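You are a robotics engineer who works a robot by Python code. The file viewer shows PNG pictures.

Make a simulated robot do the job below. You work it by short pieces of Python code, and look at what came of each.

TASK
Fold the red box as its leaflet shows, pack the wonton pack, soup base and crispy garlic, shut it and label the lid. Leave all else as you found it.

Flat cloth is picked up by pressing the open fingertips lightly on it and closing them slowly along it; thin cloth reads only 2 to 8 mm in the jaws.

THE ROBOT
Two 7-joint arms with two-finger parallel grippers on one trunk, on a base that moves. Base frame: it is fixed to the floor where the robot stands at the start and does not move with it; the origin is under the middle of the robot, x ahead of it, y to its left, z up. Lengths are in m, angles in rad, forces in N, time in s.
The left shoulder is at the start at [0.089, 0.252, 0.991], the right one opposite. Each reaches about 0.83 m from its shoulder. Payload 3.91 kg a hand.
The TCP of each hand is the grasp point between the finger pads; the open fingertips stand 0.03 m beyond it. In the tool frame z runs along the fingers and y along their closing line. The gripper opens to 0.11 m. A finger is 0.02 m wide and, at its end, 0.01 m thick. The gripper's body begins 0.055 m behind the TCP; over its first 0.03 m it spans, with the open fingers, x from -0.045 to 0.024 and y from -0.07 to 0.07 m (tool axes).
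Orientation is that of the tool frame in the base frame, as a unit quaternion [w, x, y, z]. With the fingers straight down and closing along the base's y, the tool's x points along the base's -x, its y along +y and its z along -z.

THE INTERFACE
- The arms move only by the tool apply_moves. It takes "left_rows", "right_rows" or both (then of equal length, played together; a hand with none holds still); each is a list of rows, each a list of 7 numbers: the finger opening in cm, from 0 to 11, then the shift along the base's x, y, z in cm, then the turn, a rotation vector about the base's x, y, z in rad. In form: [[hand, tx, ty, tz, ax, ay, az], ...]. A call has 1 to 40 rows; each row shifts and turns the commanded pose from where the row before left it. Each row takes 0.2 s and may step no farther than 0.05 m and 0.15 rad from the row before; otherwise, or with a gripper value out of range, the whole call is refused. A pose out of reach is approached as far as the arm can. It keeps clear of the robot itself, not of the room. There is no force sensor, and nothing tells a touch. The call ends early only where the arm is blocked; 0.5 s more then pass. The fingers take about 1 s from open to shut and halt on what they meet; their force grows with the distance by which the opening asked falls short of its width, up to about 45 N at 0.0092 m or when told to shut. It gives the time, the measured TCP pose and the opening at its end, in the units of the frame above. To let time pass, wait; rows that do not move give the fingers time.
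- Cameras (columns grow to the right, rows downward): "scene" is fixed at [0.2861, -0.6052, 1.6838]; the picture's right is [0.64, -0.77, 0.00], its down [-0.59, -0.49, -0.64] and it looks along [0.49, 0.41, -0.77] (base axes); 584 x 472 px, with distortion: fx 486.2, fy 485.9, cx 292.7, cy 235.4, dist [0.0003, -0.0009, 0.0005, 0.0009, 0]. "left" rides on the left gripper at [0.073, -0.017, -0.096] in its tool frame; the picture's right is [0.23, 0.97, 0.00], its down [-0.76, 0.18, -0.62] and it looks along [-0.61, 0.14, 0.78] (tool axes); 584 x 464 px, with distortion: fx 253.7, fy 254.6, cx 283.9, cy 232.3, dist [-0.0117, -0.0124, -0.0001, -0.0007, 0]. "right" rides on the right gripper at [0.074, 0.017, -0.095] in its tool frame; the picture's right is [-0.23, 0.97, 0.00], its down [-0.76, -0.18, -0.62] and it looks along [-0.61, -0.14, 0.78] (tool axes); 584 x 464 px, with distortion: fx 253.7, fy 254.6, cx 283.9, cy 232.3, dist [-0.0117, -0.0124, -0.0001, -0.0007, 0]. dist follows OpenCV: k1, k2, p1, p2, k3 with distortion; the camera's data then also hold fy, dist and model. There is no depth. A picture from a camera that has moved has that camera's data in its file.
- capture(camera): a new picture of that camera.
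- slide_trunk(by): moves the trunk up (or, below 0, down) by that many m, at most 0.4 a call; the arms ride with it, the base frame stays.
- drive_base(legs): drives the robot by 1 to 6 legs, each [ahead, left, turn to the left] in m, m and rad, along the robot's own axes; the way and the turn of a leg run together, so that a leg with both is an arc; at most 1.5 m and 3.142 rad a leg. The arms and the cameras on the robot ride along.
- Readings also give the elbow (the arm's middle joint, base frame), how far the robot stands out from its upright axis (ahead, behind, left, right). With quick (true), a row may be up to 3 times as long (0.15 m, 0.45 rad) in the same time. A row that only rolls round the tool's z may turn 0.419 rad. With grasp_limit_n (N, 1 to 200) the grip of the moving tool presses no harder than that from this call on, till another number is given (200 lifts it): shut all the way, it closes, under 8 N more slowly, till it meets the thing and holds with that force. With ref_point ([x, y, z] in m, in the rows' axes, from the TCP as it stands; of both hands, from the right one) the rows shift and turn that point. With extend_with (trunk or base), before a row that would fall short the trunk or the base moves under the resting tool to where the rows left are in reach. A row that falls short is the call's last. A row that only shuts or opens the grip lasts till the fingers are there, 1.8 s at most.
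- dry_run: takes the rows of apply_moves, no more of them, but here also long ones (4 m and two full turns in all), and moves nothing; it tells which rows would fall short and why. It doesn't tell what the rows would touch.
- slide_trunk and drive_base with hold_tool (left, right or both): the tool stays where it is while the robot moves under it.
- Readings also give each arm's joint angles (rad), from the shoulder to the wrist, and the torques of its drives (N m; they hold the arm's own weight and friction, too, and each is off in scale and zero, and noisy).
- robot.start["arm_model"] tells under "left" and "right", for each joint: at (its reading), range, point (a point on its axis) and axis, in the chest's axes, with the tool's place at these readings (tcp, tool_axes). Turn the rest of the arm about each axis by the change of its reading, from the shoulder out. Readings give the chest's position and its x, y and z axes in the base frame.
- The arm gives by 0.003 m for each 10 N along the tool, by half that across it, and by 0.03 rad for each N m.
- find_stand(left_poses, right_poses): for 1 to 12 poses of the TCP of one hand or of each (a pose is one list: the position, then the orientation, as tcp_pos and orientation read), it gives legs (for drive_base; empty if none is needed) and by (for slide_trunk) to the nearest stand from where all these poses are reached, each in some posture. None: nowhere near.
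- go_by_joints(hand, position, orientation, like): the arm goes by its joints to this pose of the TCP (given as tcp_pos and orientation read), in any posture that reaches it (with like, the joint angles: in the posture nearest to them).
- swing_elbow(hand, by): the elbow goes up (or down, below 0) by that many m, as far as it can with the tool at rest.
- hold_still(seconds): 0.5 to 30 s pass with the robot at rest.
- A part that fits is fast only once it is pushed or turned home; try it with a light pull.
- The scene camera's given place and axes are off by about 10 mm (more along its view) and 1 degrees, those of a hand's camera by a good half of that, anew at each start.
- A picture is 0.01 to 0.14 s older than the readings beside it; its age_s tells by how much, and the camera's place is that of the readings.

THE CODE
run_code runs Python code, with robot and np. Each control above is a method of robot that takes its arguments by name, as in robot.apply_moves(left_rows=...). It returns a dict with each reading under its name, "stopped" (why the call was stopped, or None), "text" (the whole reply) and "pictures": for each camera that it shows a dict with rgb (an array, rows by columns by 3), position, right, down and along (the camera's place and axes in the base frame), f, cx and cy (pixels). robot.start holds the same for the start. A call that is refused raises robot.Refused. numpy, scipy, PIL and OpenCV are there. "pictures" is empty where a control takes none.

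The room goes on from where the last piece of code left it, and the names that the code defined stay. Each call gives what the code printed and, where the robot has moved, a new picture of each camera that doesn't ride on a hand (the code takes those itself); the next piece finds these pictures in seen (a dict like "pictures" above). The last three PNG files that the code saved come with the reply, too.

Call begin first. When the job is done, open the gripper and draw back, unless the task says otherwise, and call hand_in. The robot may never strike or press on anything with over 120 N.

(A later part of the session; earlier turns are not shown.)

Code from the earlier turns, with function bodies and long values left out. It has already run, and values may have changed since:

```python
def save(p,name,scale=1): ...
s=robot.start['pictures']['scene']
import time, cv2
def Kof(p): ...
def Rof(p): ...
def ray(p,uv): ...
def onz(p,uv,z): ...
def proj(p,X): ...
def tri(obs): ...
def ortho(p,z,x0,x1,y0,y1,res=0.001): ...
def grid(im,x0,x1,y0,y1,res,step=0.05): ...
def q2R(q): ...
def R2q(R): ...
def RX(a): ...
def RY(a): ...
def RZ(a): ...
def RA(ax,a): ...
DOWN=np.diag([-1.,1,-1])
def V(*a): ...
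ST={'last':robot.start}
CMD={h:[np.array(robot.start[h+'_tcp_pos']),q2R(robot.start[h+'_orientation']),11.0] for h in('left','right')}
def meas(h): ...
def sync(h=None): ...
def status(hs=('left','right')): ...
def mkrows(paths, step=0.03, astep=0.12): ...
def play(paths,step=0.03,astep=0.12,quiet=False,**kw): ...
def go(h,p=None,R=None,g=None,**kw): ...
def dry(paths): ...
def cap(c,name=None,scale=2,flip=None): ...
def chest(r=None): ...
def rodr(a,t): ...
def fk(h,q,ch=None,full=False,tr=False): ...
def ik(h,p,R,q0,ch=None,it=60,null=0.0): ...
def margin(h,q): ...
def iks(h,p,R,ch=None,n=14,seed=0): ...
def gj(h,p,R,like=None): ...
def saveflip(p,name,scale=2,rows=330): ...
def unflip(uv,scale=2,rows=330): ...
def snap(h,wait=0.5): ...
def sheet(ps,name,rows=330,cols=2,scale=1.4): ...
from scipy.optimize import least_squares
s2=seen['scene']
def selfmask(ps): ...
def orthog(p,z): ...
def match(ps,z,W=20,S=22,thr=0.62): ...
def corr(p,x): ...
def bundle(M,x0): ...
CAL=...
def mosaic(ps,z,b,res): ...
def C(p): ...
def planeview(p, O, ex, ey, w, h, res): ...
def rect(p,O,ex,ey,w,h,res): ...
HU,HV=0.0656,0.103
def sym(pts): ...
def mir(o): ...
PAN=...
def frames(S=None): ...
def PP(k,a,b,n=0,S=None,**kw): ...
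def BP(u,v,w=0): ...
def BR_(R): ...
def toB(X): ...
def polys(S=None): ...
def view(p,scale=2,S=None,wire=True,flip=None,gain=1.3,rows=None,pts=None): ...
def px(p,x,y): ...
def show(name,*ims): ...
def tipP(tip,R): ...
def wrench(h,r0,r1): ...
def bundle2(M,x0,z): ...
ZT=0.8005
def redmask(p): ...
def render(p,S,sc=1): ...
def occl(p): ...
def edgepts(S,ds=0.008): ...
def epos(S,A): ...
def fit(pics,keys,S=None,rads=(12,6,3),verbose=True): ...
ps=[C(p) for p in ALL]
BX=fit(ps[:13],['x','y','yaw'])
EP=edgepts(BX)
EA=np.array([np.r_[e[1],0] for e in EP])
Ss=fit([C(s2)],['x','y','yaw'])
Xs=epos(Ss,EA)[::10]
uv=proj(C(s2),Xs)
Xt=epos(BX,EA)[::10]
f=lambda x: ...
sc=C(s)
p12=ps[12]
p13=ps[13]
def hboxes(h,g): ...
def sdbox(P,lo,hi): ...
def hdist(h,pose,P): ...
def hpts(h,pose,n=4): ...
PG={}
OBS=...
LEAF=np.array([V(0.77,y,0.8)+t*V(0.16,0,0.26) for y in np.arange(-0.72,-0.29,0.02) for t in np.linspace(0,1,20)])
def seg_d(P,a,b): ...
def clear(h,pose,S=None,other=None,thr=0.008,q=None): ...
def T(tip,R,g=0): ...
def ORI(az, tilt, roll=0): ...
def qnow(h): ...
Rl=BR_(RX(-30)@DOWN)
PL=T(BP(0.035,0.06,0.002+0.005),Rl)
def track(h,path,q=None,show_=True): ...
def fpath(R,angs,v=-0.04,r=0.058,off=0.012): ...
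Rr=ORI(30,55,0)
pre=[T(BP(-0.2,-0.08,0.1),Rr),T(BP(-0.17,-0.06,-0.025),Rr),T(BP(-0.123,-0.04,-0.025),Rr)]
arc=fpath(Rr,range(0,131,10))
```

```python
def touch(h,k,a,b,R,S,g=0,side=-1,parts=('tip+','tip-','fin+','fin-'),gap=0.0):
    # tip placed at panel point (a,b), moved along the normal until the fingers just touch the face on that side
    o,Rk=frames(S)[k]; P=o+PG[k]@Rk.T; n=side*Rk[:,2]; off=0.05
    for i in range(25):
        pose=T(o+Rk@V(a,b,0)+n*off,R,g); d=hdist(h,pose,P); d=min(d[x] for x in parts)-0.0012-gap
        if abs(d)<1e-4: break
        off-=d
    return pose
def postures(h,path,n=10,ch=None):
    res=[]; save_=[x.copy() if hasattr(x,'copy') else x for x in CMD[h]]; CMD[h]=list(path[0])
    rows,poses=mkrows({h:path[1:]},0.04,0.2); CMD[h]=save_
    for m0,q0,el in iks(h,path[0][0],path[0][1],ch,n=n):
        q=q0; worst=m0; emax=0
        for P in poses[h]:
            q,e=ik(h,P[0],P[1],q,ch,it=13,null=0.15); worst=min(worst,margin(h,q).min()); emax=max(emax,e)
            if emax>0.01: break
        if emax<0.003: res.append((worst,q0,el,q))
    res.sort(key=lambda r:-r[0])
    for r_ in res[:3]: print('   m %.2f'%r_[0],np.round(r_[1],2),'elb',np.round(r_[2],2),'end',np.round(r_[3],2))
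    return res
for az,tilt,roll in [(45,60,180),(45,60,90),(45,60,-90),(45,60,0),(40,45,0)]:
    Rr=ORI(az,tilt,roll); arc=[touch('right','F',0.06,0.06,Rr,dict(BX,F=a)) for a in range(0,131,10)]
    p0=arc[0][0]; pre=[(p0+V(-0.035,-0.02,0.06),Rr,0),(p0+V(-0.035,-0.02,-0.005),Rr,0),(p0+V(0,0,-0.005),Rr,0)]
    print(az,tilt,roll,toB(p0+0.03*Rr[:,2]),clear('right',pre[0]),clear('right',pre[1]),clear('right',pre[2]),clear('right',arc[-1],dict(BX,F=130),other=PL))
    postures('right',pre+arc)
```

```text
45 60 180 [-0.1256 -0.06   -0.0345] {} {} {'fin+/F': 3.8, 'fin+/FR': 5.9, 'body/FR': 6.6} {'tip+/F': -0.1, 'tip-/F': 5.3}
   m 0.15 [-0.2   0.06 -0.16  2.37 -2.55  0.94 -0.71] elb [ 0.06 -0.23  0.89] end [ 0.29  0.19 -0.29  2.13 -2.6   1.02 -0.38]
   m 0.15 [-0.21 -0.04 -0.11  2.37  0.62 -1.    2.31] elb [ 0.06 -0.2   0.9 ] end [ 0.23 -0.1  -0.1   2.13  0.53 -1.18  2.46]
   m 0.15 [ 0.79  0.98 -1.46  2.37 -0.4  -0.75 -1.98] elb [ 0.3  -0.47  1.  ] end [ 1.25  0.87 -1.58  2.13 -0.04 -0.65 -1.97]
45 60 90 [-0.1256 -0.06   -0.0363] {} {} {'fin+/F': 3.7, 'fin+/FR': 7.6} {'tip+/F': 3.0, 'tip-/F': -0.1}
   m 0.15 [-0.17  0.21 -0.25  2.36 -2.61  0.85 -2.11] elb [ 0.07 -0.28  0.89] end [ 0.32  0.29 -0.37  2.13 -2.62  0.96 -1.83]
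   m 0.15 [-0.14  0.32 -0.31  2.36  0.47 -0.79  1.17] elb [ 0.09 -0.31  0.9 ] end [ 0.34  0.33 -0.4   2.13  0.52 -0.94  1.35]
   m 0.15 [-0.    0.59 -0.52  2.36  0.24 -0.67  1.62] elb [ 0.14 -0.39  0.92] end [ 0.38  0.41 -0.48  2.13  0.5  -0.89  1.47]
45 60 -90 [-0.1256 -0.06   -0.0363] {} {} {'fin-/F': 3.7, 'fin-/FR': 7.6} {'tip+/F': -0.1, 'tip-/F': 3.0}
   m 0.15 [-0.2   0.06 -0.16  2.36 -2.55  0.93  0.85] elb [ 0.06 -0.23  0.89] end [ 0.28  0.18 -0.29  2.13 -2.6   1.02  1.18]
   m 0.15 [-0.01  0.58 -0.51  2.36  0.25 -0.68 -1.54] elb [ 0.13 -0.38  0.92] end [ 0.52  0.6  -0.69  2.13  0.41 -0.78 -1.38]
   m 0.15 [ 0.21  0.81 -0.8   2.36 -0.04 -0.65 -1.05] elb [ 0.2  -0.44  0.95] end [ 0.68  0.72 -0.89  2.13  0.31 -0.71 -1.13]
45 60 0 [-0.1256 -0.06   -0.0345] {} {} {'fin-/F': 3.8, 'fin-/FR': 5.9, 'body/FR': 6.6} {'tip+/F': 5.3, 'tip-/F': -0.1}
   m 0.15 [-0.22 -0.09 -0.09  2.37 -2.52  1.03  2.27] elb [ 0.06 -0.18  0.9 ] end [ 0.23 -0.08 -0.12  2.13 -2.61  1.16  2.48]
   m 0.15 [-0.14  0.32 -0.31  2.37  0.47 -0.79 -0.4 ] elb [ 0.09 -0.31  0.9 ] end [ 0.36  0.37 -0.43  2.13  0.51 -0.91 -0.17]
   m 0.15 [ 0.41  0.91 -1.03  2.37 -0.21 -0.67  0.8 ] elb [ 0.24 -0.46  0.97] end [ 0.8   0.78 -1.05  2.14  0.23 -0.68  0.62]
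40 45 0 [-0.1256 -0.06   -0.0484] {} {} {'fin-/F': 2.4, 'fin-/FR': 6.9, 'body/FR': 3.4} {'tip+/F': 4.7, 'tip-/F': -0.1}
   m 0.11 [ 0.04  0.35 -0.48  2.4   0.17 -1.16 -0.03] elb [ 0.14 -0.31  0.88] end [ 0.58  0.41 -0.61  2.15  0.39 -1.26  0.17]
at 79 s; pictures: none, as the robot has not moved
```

```python
go('left',V(0.64,0.17,0.98),DOWN,quiet=True)
def drive(*leg,**kw):
    r=robot.drive_base(legs=[list(map(float,leg))],**kw); ST['last']=r; print(r['stopped'],r['robot x, y, heading'],r['chest position']); sync(); return r
drive(-0.08,0,0)
Rl=BR_(RX(-30)@RY(-10)@DOWN); PL=touch('left','base',0.025,0.06,Rl,BX,side=1)
print(clear('left',PL)); track('left',[PL])
for az,tilt,roll in [(35,60,180),(35,60,90),(35,60,0),(25,50,0)]:
    Rr=ORI(az,tilt,roll); arc=[touch('right','F',0.062,0.05,Rr,dict(BX,F=a)) for a in range(0,131,10)]
    p0=arc[0][0]; pre=[(p0+V(-0.035,-0.02,0.09),Rr,0),(p0+V(-0.035,-0.02,-0.005),Rr,0),(p0+V(0,0,-0.005),Rr,0)]
    print(az,tilt,roll,toB(p0+0.03*Rr[:,2]),clear('right',pre[0]),clear('right',pre[1]),clear('right',pre[2]),clear('right',arc[-1],dict(BX,F=130),other=PL))
    postures('right',pre+arc)
    dry({'right':pre+arc})
```

```text
None [0.0875, 0.0376, -0.009] [0.1167, 0.0397, 1.1999]
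{'tip+/base': -0.1, 'tip-/base': 4.8, 'tip+/table': 2.0, 'tip-/table': 7.0}
left track: min margin 0.50 err 0.0000 [ 1.54  0.37 -1.51  1.13 -1.54  0.88 -2.5 ]
35 60 180 [-0.1276 -0.05   -0.0283] {} {} {'fin+/F': 3.7} {'tip+/F': -0.1, 'tip-/F': 4.3}
   m 0.19 [ 1.    0.85 -1.44  2.32 -0.2  -0.97 -1.95] elb [ 0.28 -0.44  1.  ] end [ 1.31  0.7  -1.54  1.91  0.02 -0.73 -1.91]
   m 0.18 [ 0.   -0.19 -0.16  2.32  0.31 -1.08  2.54] elb [ 0.05 -0.14  0.88] end [ 0.41 -0.21 -0.1   1.91  0.31 -1.06  2.57]
right hand would fall short: row 12, 13, 14, 15, 16, 17 (row 12: the arm would meet the robot's body; short by 0.015 m and 0.0 rad; another posture of the arm reaches the last pose; with extend_with the robot looks for a place from which the rows are in reach)
35 60 90 [-0.1276 -0.05   -0.0313] {} {} {'fin+/F': 4.2} {'tip+/F': 2.0, 'tip-/F': -0.1}
   m 0.20 [ 1.81  0.63 -2.36  2.31 -0.34 -1.16 -2.77] elb [ 0.41 -0.39  1.14] end [ 1.92  0.5  -2.33  1.91 -0.23 -0.8  -2.64]
   m 0.20 [ 0.18  0.34 -0.48  2.31  0.15 -0.93  1.66] elb [ 0.1  -0.31  0.88] end [ 0.54  0.23 -0.47  1.91  0.31 -0.91  1.57]
right hand would fall short: row 9, 10, 11, 12, 13, 14, 15, 16 (row 9: the arm would meet the robot's body; short by 0.01 m and 0.0 rad; another posture of the arm reaches the last pose; with extend_with the robot looks for a place from which the rows are in reach)
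35 60 0 [-0.1276 -0.05   -0.0283] {} {} {'fin-/F': 3.7} {'tip+/F': 4.3, 'tip-/F': -0.1}
   m 0.19 [ 0.16  0.3  -0.45  2.32  0.17 -0.95  0.02] elb [ 0.1  -0.3   0.87] end [ 0.6   0.33 -0.58  1.91  0.29 -0.87  0.15]
right hand would fall short: row 2, 3, 4, 5, 6, 7, 8, 9, 10, 11, 12, 13, 14, 15, 16 (row 2: joint 5 at its end (1 is at the shoulder); short by 0.054 m and 0.279 rad; another posture of the arm reaches the last pose; with extend_with the robot looks for a place from which the rows are in reach)
25 50 0 [-0.1276 -0.05   -0.0328] {} {} {'fin+/F': 7.3, 'fin-/F': 3.2} {'tip+/F': 3.2, 'tip-/F': -0.1}
   m 0.18 [ 0.29  0.27 -0.59  2.33 -0.06 -1.28  0.31] elb [ 0.14 -0.28  0.87] end [ 0.72  0.3  -0.69  1.91  0.14 -1.17  0.42]
right hand would fall short: row 2, 3, 4, 5, 6, 7, 8, 9, 10, 11, 12, 13, 14, 15, 16, 17, 18 (row 2: joint 5 at its end (1 is at the shoulder); short by 0.033 m and 0.14 rad; another posture of the arm reaches the last pose; with extend_with the robot looks for a place from which the rows are in reach)
at 82 s; pictures: scene
```

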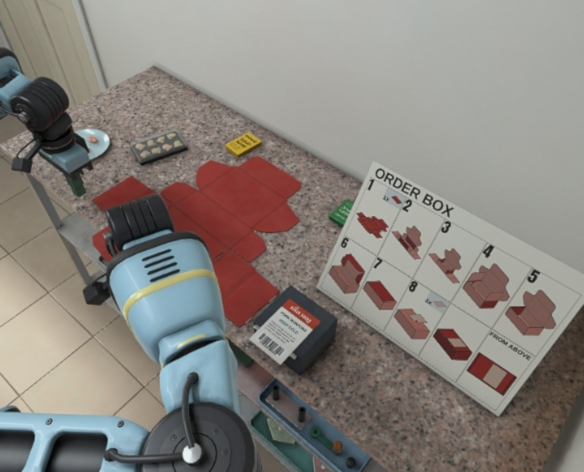

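```python
Rr=ORI(35,60,180); arc=[touch('right','F',0.062,0.05,Rr,dict(BX,F=a)) for a in range(0,131,10)]
p0=arc[0][0]; pre=[(p0+V(-0.03,-0.02,0.09),Rr,0),(p0+V(-0.03,-0.02,-0.005),Rr,0),(p0+V(0,0,-0.005),Rr,0)]
go('left',PL[0]+V(0,0,0.03),PL[1],quiet=True)
go('right',g=0,quiet=True)
dry({'right':[(p0+V(0.0,-0.06,0.2),Rr,0)]+pre+arc})
```

```text
right hand would fall short: row 12, 13, 14, 15, 16, 17 (row 12: the arm would meet the robot's body; short by 0.005 m and 0.0 rad; another posture of the arm reaches the last pose; with extend_with the robot looks for a place from which the rows are in reach)
at 85 s; pictures: scene
```

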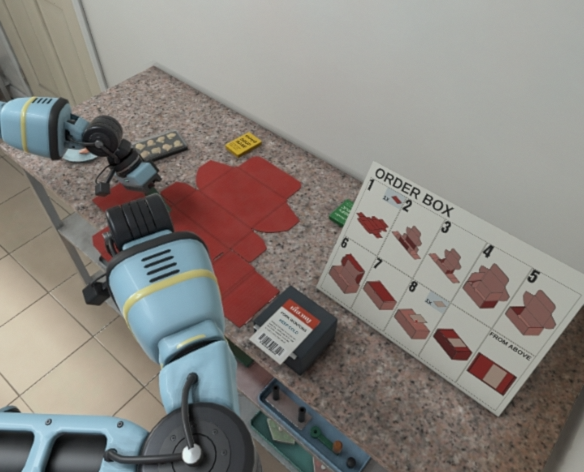

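```python
ps0=p0+V(0.0,-0.06,0.2)
q,e=ik('right',ps0,Rr,[1.0,0.85,-1.44,2.32,-0.2,-0.97,-1.95],null=0.1); print(q,e)
gj('right',ps0,Rr,q)
dry({'right':pre+arc})
```

```text
[ 1.3742  1.0217 -1.4253  2.4635  0.2227 -0.9729 -1.9938] 3.126005096031263e-05
right p [ 0.5167 -0.0948  0.9866] err mm [-0.7 -0.8 -0.6] rot err [ 0.  -0.2  0.1] gap 0.0 q [1.363, 1.025, -1.415, 2.47, 0.218, -0.972, -1.998] elbow [0.3016, -0.4817, 1.0891]
every row is in reach
at 90 s; pictures: scene
```

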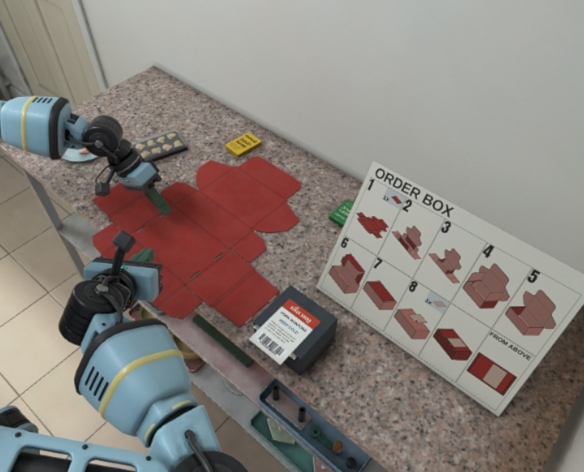

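```python
def rest(t=0.5):
    r=robot.hold_still(seconds=t); ST['last']=r; return r
def look(hs=('scene','left','right'),keys=None,wire=True,S=None,name='a.png',apply=True):
    global BX,PICS
    rest(); PICS={}
    for h in hs:
        p=robot.capture(camera=h)['pictures'][h]; p['hand']=h; PICS[h]=C(p)
    S=S or BX
    if keys:
        S=fit(list(PICS.values()),keys,S)
        if apply: BX=S
    draw(wire,S,name); return S
def draw(wire=True,S=None,name='a.png'):
    ims=[view(PICS[h],2,S,wire) for h in PICS if h!='scene']
    if ims: show(name,*ims)
    if 'scene' in PICS:
        im=view(PICS['scene'],4,S,wire,gain=1.2); show('s.png',im[400:1400,200:1400])
go('left',PL[0]+V(0,0,0.005),PL[1],quiet=True); r0=rest()
go('left',PL[0]+V(0,0,-0.003),PL[1]); print(wrench('left',r0,rest()))
play({'right':pre})
S=look(keys=['x','y','yaw','F'])
```

```text
left p [0.6908 0.098  0.8338] err mm [-2.   0.9  2.2] rot err [-0.3 -0.2  0.3] gap 0.0 q [1.597, 0.379, -1.618, 1.148, -1.457, 0.813, -2.499] elbow [0.4386, 0.3892, 1.0851]
[ 0.5017 -0.9424 -5.3717]
right p [ 0.5179 -0.0328  0.7826] err mm [0.5 1.2 0.4] rot err [ 0.1 -0.2  0.2] gap 0.0 q [0.965, 0.698, -1.508, 1.951, -0.387, -0.77, -1.794] elbow [0.2905, -0.4053, 0.9709]
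n 289 med px 0.28 x=0.6690 y=0.0242 yaw=-2.9(0.1) F=-0.2(0.3)
at 95 s; pictures: scene, a.png, s.png
```

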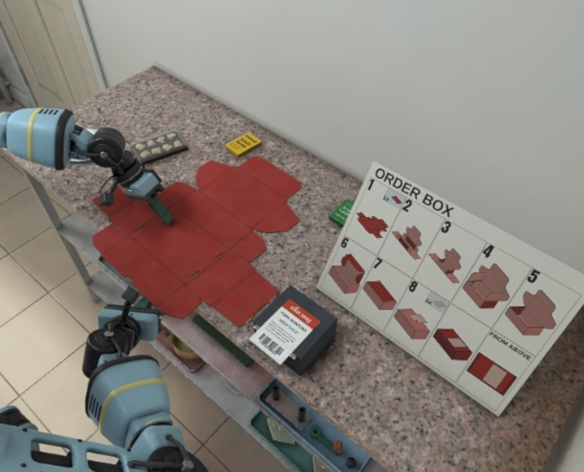

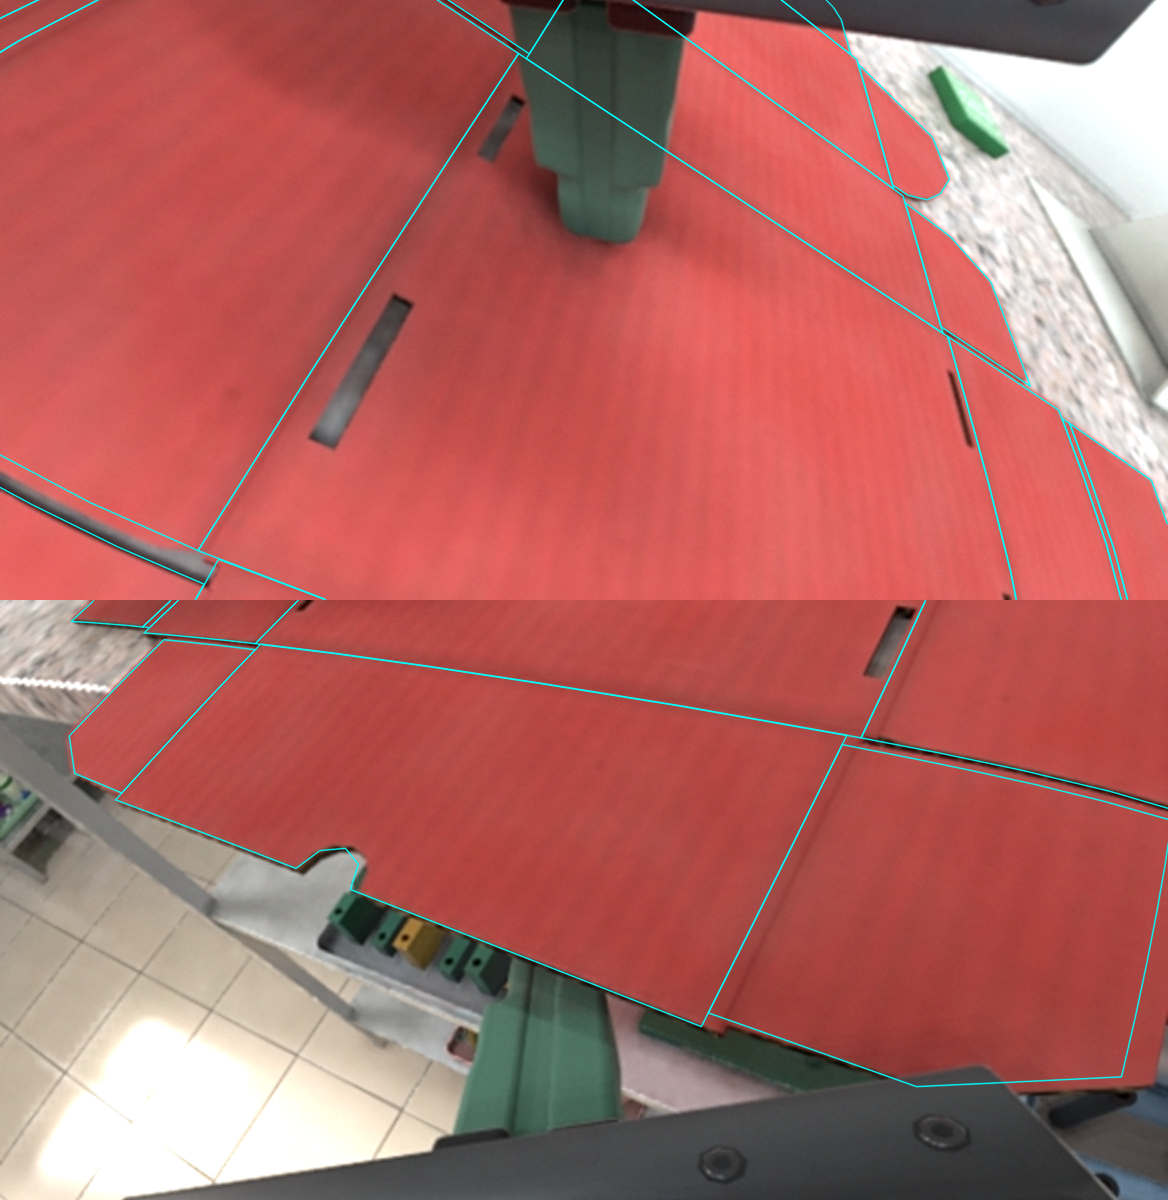

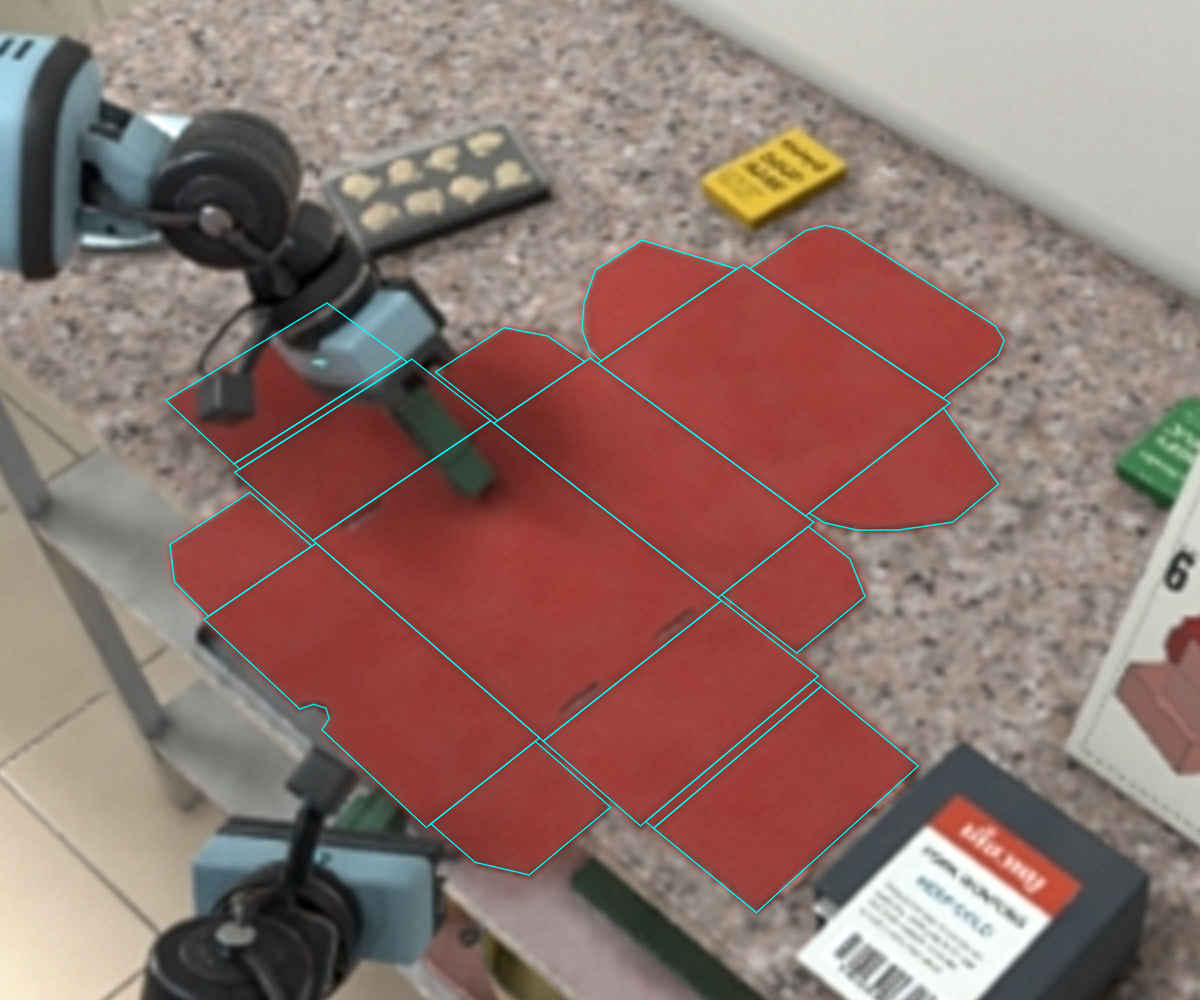

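```python
r0=rest()
play({'right':arc[:6]},step=0.01)
print(wrench('right',r0,rest()))
S=look(keys=['x','y','yaw','F','pitch','z'],S=dict(BX,F=50),apply=False)
```

```text
right p [ 0.5275 -0.0367  0.8561] err mm [-1.9 -2.1  0.3] rot err [ 0.  -0.2  0.1] gap 0.0 q [1.107, 0.754, -1.496, 2.135, -0.166, -0.888, -1.902] elbow [0.3137, -0.4162, 0.998]
[5.9291 3.7916 2.4503]
n 231 med px 0.88 x=0.6801 y=0.0209 yaw=1.2(0.1) F=29.7(0.8) pitch=1.9(0.3) z=0.8046
at 99 s; pictures: scene, a.png, s.png
```

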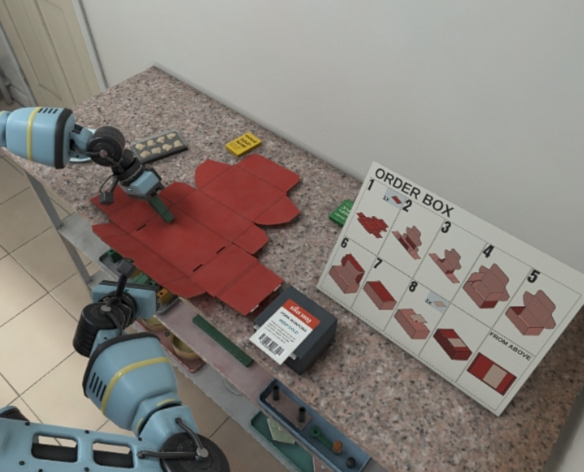

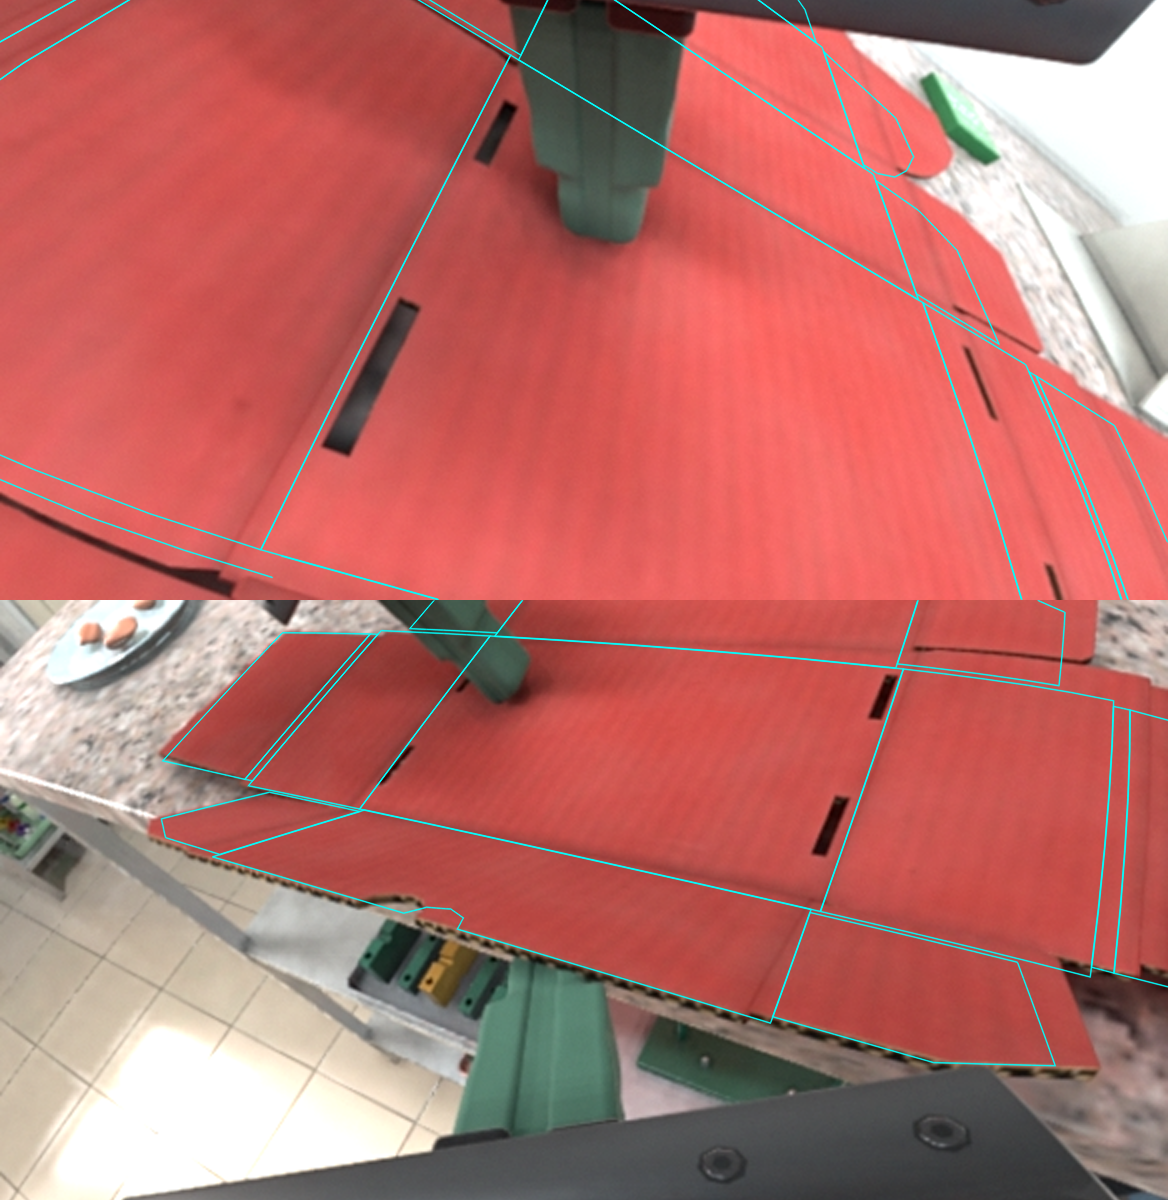

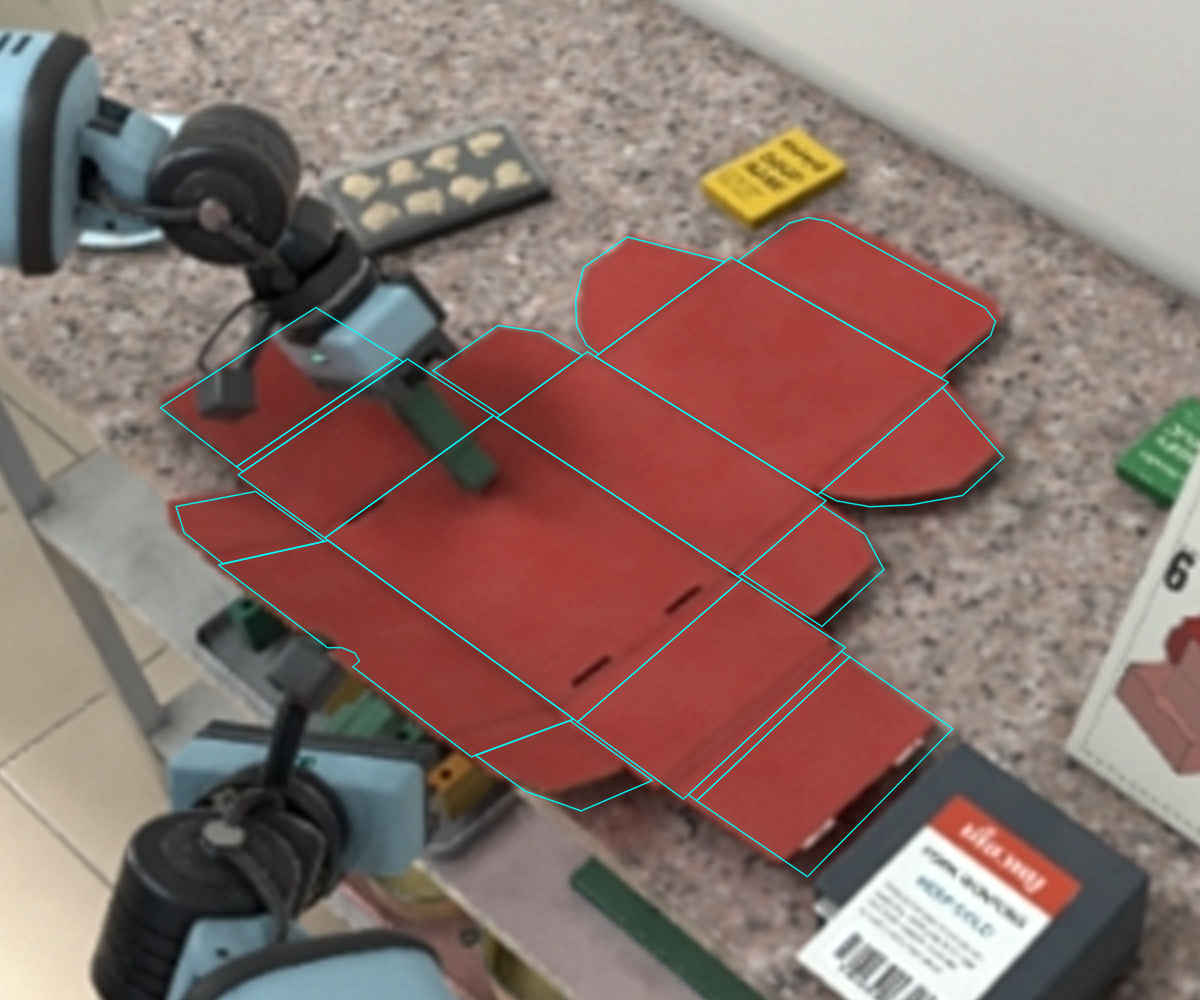

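```python
S=fit(list(PICS.values()),['x','y','yaw','F','pitch','z','roll','B','L'],dict(S,roll=-3,z=0.81),rads=(14,10,6,3))
status()
play({'right':arc[:5][::-1]+[pre[2]]},step=0.02)
S=look(keys=['x','y','yaw','F'],S=dict(BX,F=10,yaw=-1))
```

```text
n 298 med px 0.37 x=0.6740 y=0.0210 yaw=-0.6(0.1) F=29.4(0.5) pitch=3.3(0.3) z=0.8122 roll=-3.5(0.1) B=3.3(0.4) L=3.4(0.3)
left p [0.691  0.0976 0.8368] err mm [-1.8  0.5  5.2] rot err [-0.6 -0.4  0.4] gap 0.0 q [1.602, 0.382, -1.614, 1.152, -1.457, 0.81, -2.498] elbow [0.4373, 0.3892, 1.0869]
right p [ 0.5277 -0.0367  0.856 ] err mm [-1.7 -2.1  0.2] rot err [-0.  -0.1 -0. ] gap 0.0 q [1.107, 0.754, -1.496, 2.135, -0.164, -0.892, -1.904] elbow [0.3137, -0.4162, 0.998]
right p [ 0.5169 -0.0349  0.7824] err mm [-0.5 -0.9  0.2] rot err [ 0.  -0.2  0.1] gap 0.0 q [0.972, 0.7, -1.518, 1.953, -0.389, -0.775, -1.785] elbow [0.2938, -0.4031, 0.9686]
n 296 med px 0.23 x=0.6736 y=0.0241 yaw=-1.2(0.1) F=5.2(0.2)
at 101 s; pictures: scene, a.png, s.png
```

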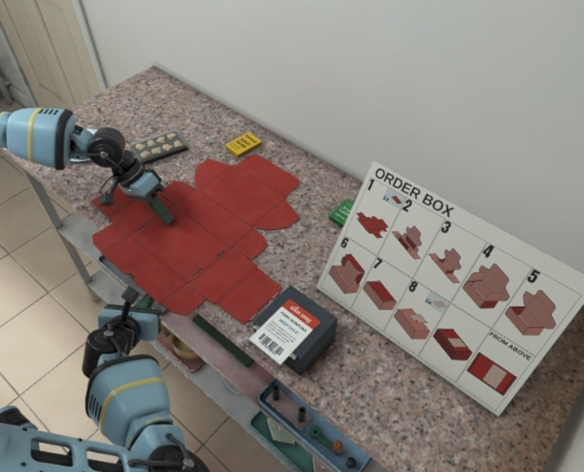

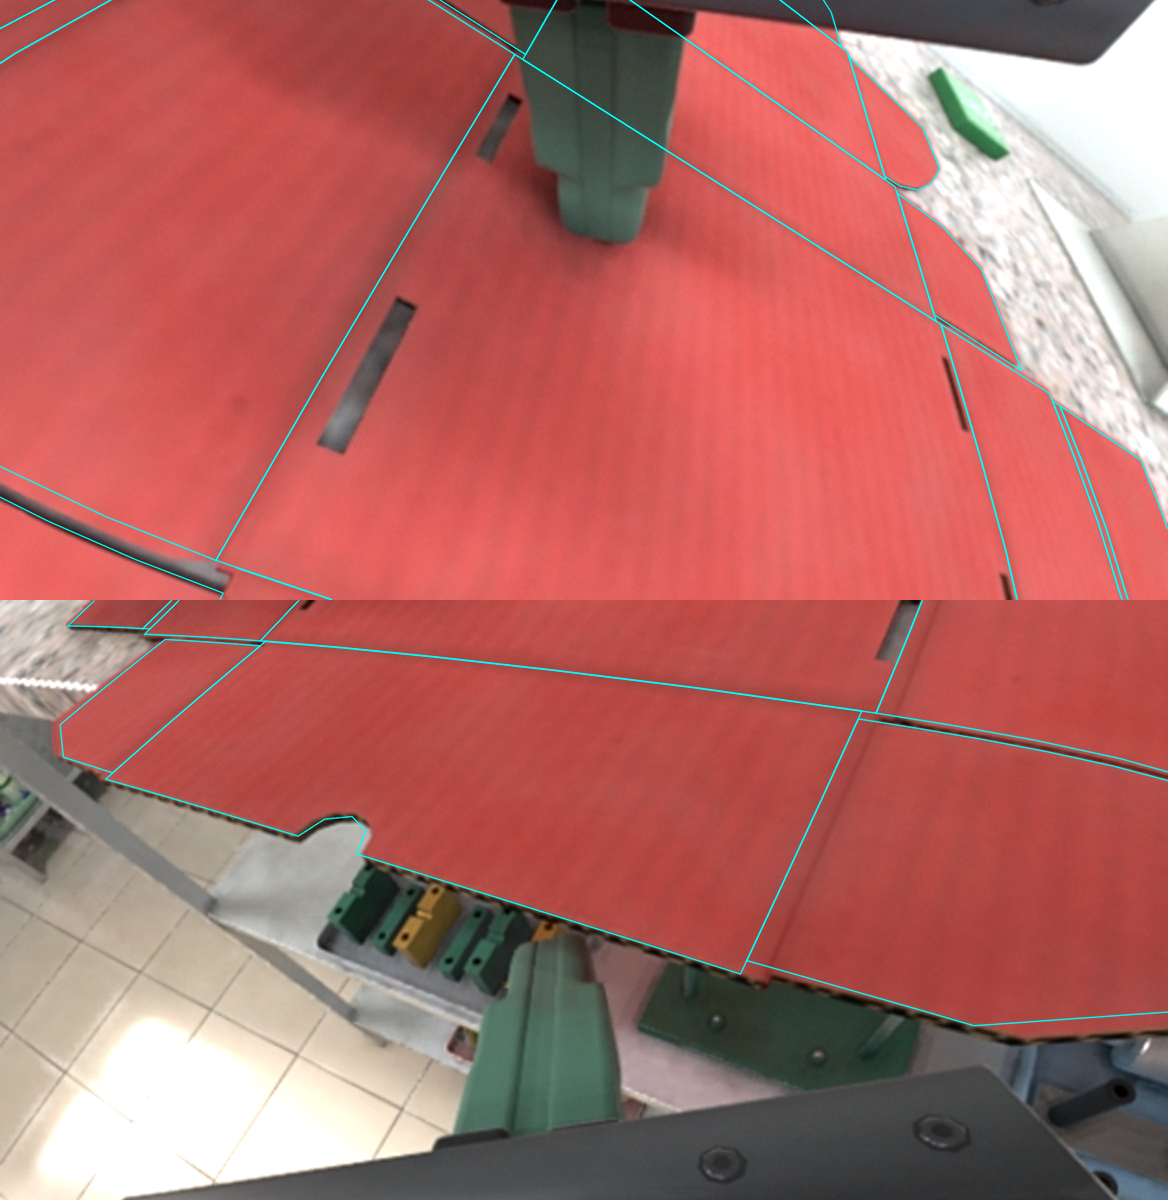

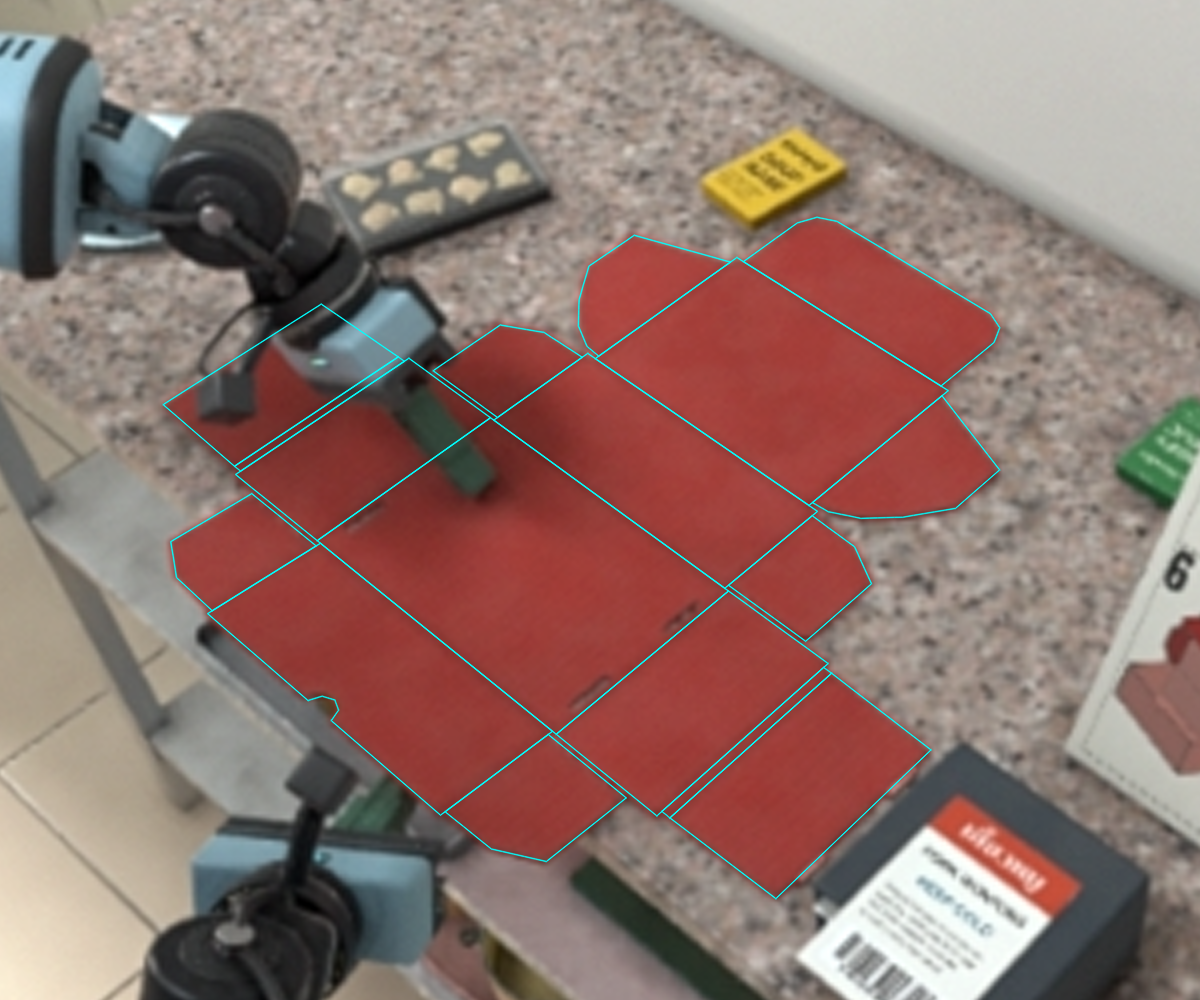

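```python
def press(h,pose,d=0.006,up=0.012):
    go(h,pose[0]+V(0,0,up),pose[1],pose[2],quiet=True); r0=rest()
    go(h,pose[0]+V(0,0,-d),pose[1],quiet=True,step=0.005); r=rest(); print(h,'press force',np.round(wrench(h,r0,r),1),'err',np.round((meas(h)[0]-CMD[h][0])*1000,1))
go('left',CMD['left'][0]+V(0,0,0.02),quiet=True)
Rl=BR_(RX(-25)@DOWN); PL=touch('left','base',-0.005,0.012,Rl,BX,side=1)
Rr=ORI(35,60,180); angs=list(range(10,121,10)); arc=[touch('right','F',0.064,0.02,Rr,dict(BX,F=a)) for a in angs]
for a,P in zip(angs,arc): print(a,clear('right',P,dict(BX,F=a),other=PL,thr=0.003),clear('left',PL,dict(BX,F=a)))
press('left',PL,0.007)
p0=arc[0][0]; pre=[(p0+V(-0.01,-0.01,-0.02),Rr,0)]
dry({'right':pre+arc})
```

```text
10 {'tip+/F': 1.1, 'fin+/F': -0.0} {'tip+/base': -0.0, 'tip-/base': 3.8, 'tip+/table': 2.2, 'tip-/table': 6.4}
20 {'tip+/F': -0.1} {'tip+/base': -0.0, 'tip-/base': 3.8, 'tip+/table': 2.2, 'tip-/table': 6.4}
30 {'tip+/F': -0.1, 'tip-/F': 2.9} {'tip+/base': -0.0, 'tip-/base': 3.8, 'tip+/table': 2.2, 'tip-/table': 6.4}
40 {'tip+/F': -0.1} {'tip+/base': -0.0, 'tip-/base': 3.8, 'tip+/table': 2.2, 'tip-/table': 6.4}
50 {'tip+/F': -0.1} {'tip+/base': -0.0, 'tip-/base': 3.8, 'tip+/table': 2.2, 'tip-/table': 6.4}
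60 {'tip+/F': -0.0} {'tip+/base': -0.0, 'tip-/base': 3.8, 'tip+/table': 2.2, 'tip-/table': 6.4}
70 {'tip+/F': -0.0} {'tip+/base': -0.0, 'tip-/base': 3.8, 'tip+/table': 2.2, 'tip-/table': 6.4}
80 {'tip+/F': -0.0} {'tip+/base': -0.0, 'tip-/base': 3.8, 'tip+/table': 2.2, 'tip-/table': 6.4}
90 {'tip+/F': -0.0} {'tip+/base': -0.0, 'tip-/base': 3.8, 'tip+/table': 2.2, 'tip-/table': 6.4}
100 {'tip+/F': -0.0} {'tip+/base': -0.0, 'tip-/base': 3.8, 'tip+/table': 2.2, 'tip-/table': 6.4}
110 {'tip+/F': -0.1} {'tip+/base': -0.0, 'tip-/base': 3.8, 'tip+/table': 2.2, 'tip-/table': 6.4}
120 {'tip+/F': -0.1} {'tip+/base': -0.0, 'tip-/base': 3.8, 'body/F': -3.7, 'body/FL': -2.2, 'tip+/table': 2.2, 'tip-/table': 6.4}
left press force [  2.9  -1.4 -11.4] err [-1.8  1.5  6.4]
every row is in reach
at 105 s; pictures: scene
```

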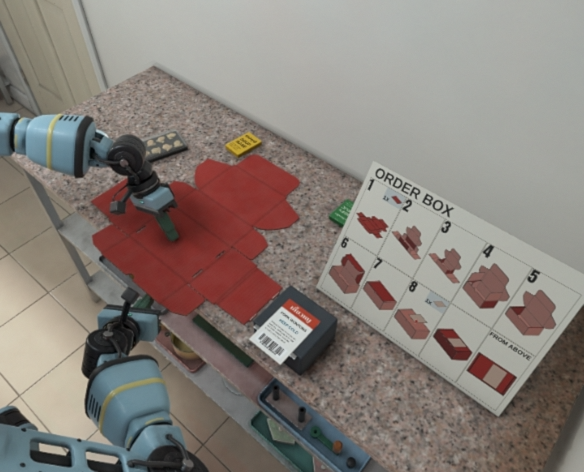

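```python
go('left',CMD['left'][0]+V(0,0,-0.003),quiet=True)
play({'right':pre},quiet=True); r0=rest()
play({'right':arc[:6]},step=0.008); print(wrench('right',r0,rest()))
S=look(keys=['x','y','yaw','F','pitch','z','roll'],S=dict(BX,F=58),apply=False)
status(['left'])
if abs(S['z']-BX['z'])<0.004 and abs(S['x']-BX['x'])<0.005:
    play({'right':arc[6:9]},step=0.008); print(wrench('right',r0,rest()))
    S=look(keys=['x','y','yaw','F','pitch','z','roll'],S=dict(S,F=88),apply=False)
```

```text
right p [ 0.5439 -0.0078  0.8653] err mm [ 0.7  0.3 -0.7] rot err [ 0.  -0.1 -0.1] gap 0.0 q [1.173, 0.674, -1.508, 2.079, -0.091, -0.894, -1.934] elbow [0.3382, -0.3966, 1.0046]
[4.7776 0.8906 4.2205]
n 411 med px 0.37 x=0.6768 y=0.0231 yaw=-1.1(0.1) F=59.2(0.2) pitch=0.7(0.1) z=0.8019 roll=-0.3(0.1)
left p [0.6682 0.0489 0.8321] err mm [-0.9  0.1  8. ] rot err [-0.4 -0.5  0.2] gap 0.0 q [1.621, 0.211, -1.637, 1.014, -1.414, 0.995, -2.466] elbow [0.4495, 0.3314, 1.0893]
right p [ 0.5761 -0.0076  0.8798] err mm [-0.3  1.2 -1. ] rot err [ 0.1 -0.1  0.1] gap 0.0 q [1.248, 0.661, -1.496, 2.018, 0.009, -0.848, -1.965] elbow [0.3533, -0.3955, 1.0182]
[10.0113  3.7905  2.5706]
n 377 med px 0.30 x=0.6724 y=0.0216 yaw=-0.6(0.1) F=91.1(0.9) pitch=-0.2(0.1) z=0.8023 roll=-0.3(0.1)
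at 114 s; pictures: scene, a.png, s.png
```

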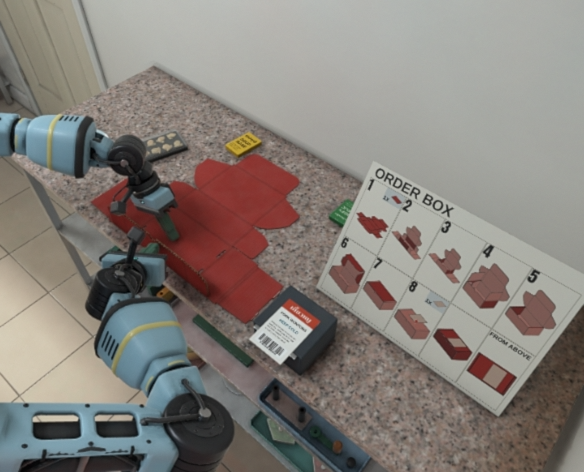

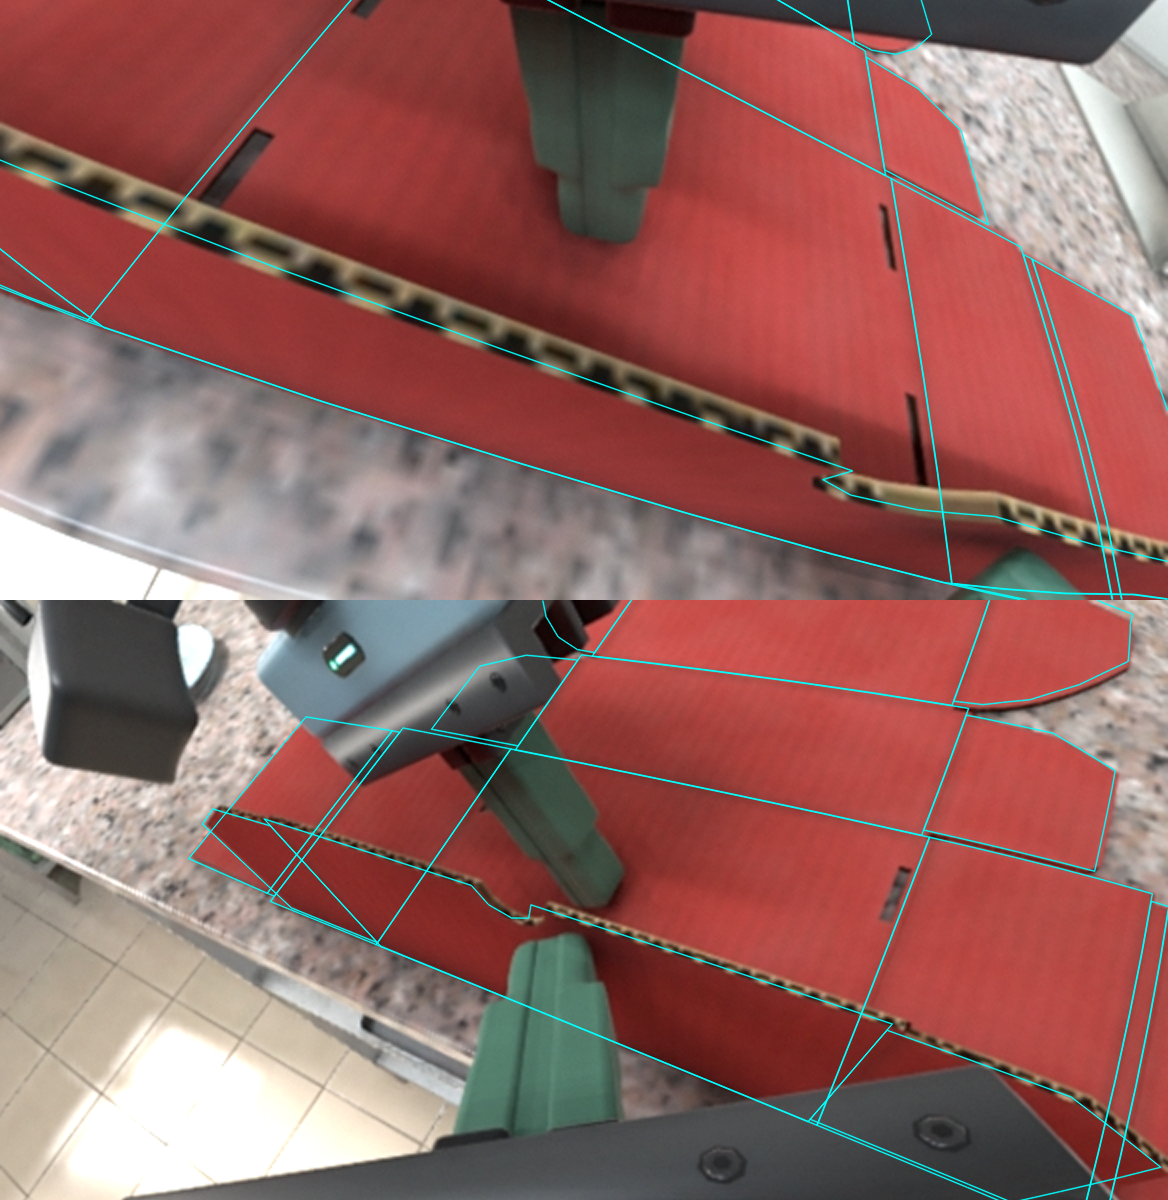

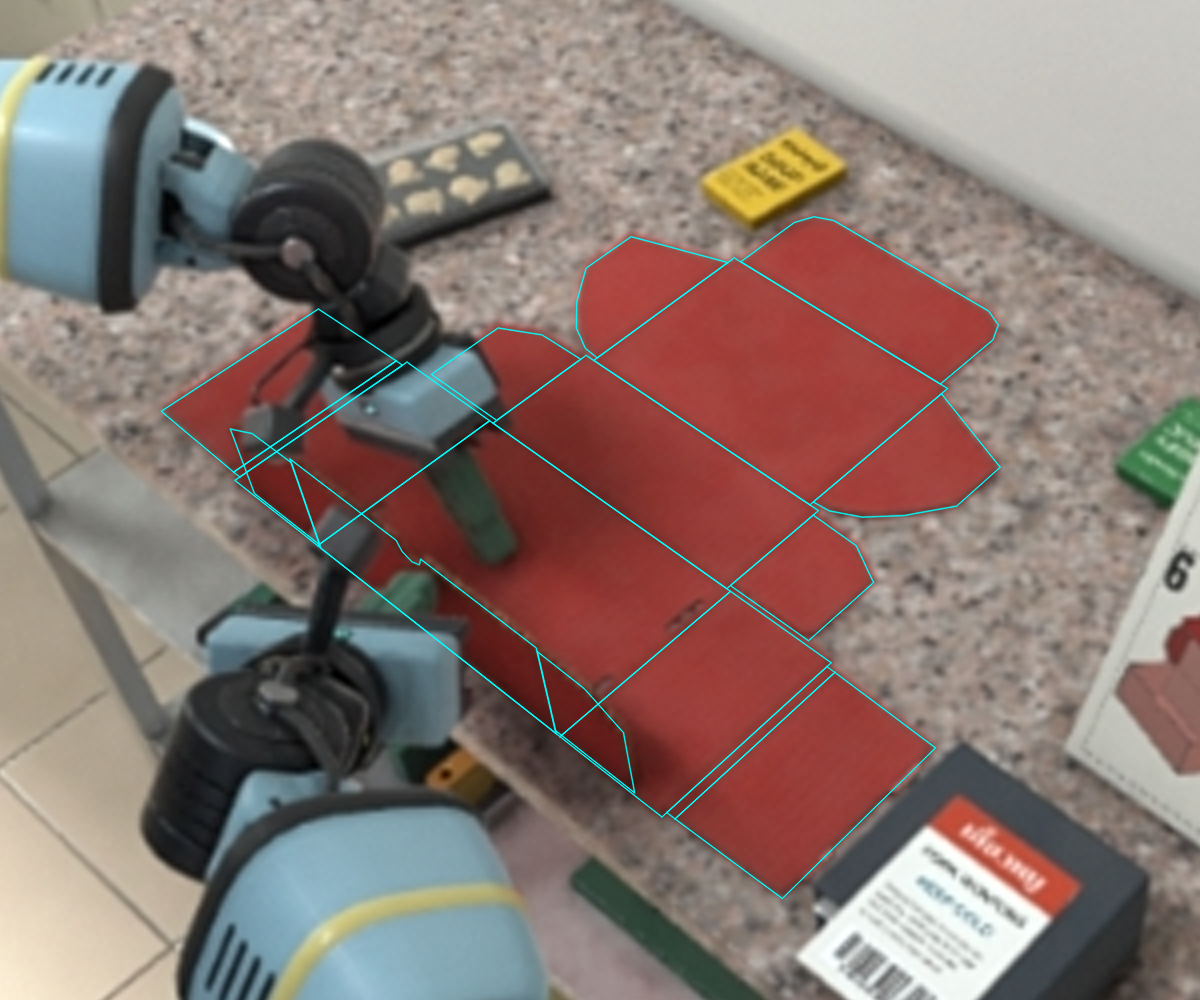

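```python
play({'right':arc[2:8][::-1]},step=0.015,quiet=True)
S=look(keys=['x','y','yaw','F'],S=dict(BX,F=62))
rest(8)
S=look(keys=['x','y','yaw','F'])
```

```text
n 306 med px 0.45 x=0.6726 y=0.0216 yaw=-0.3(0.1) F=60.5(0.4)
n 305 med px 0.46 x=0.6726 y=0.0216 yaw=-0.3(0.1) F=60.5(0.4)
at 124 s; pictures: scene, a.png, s.png
```

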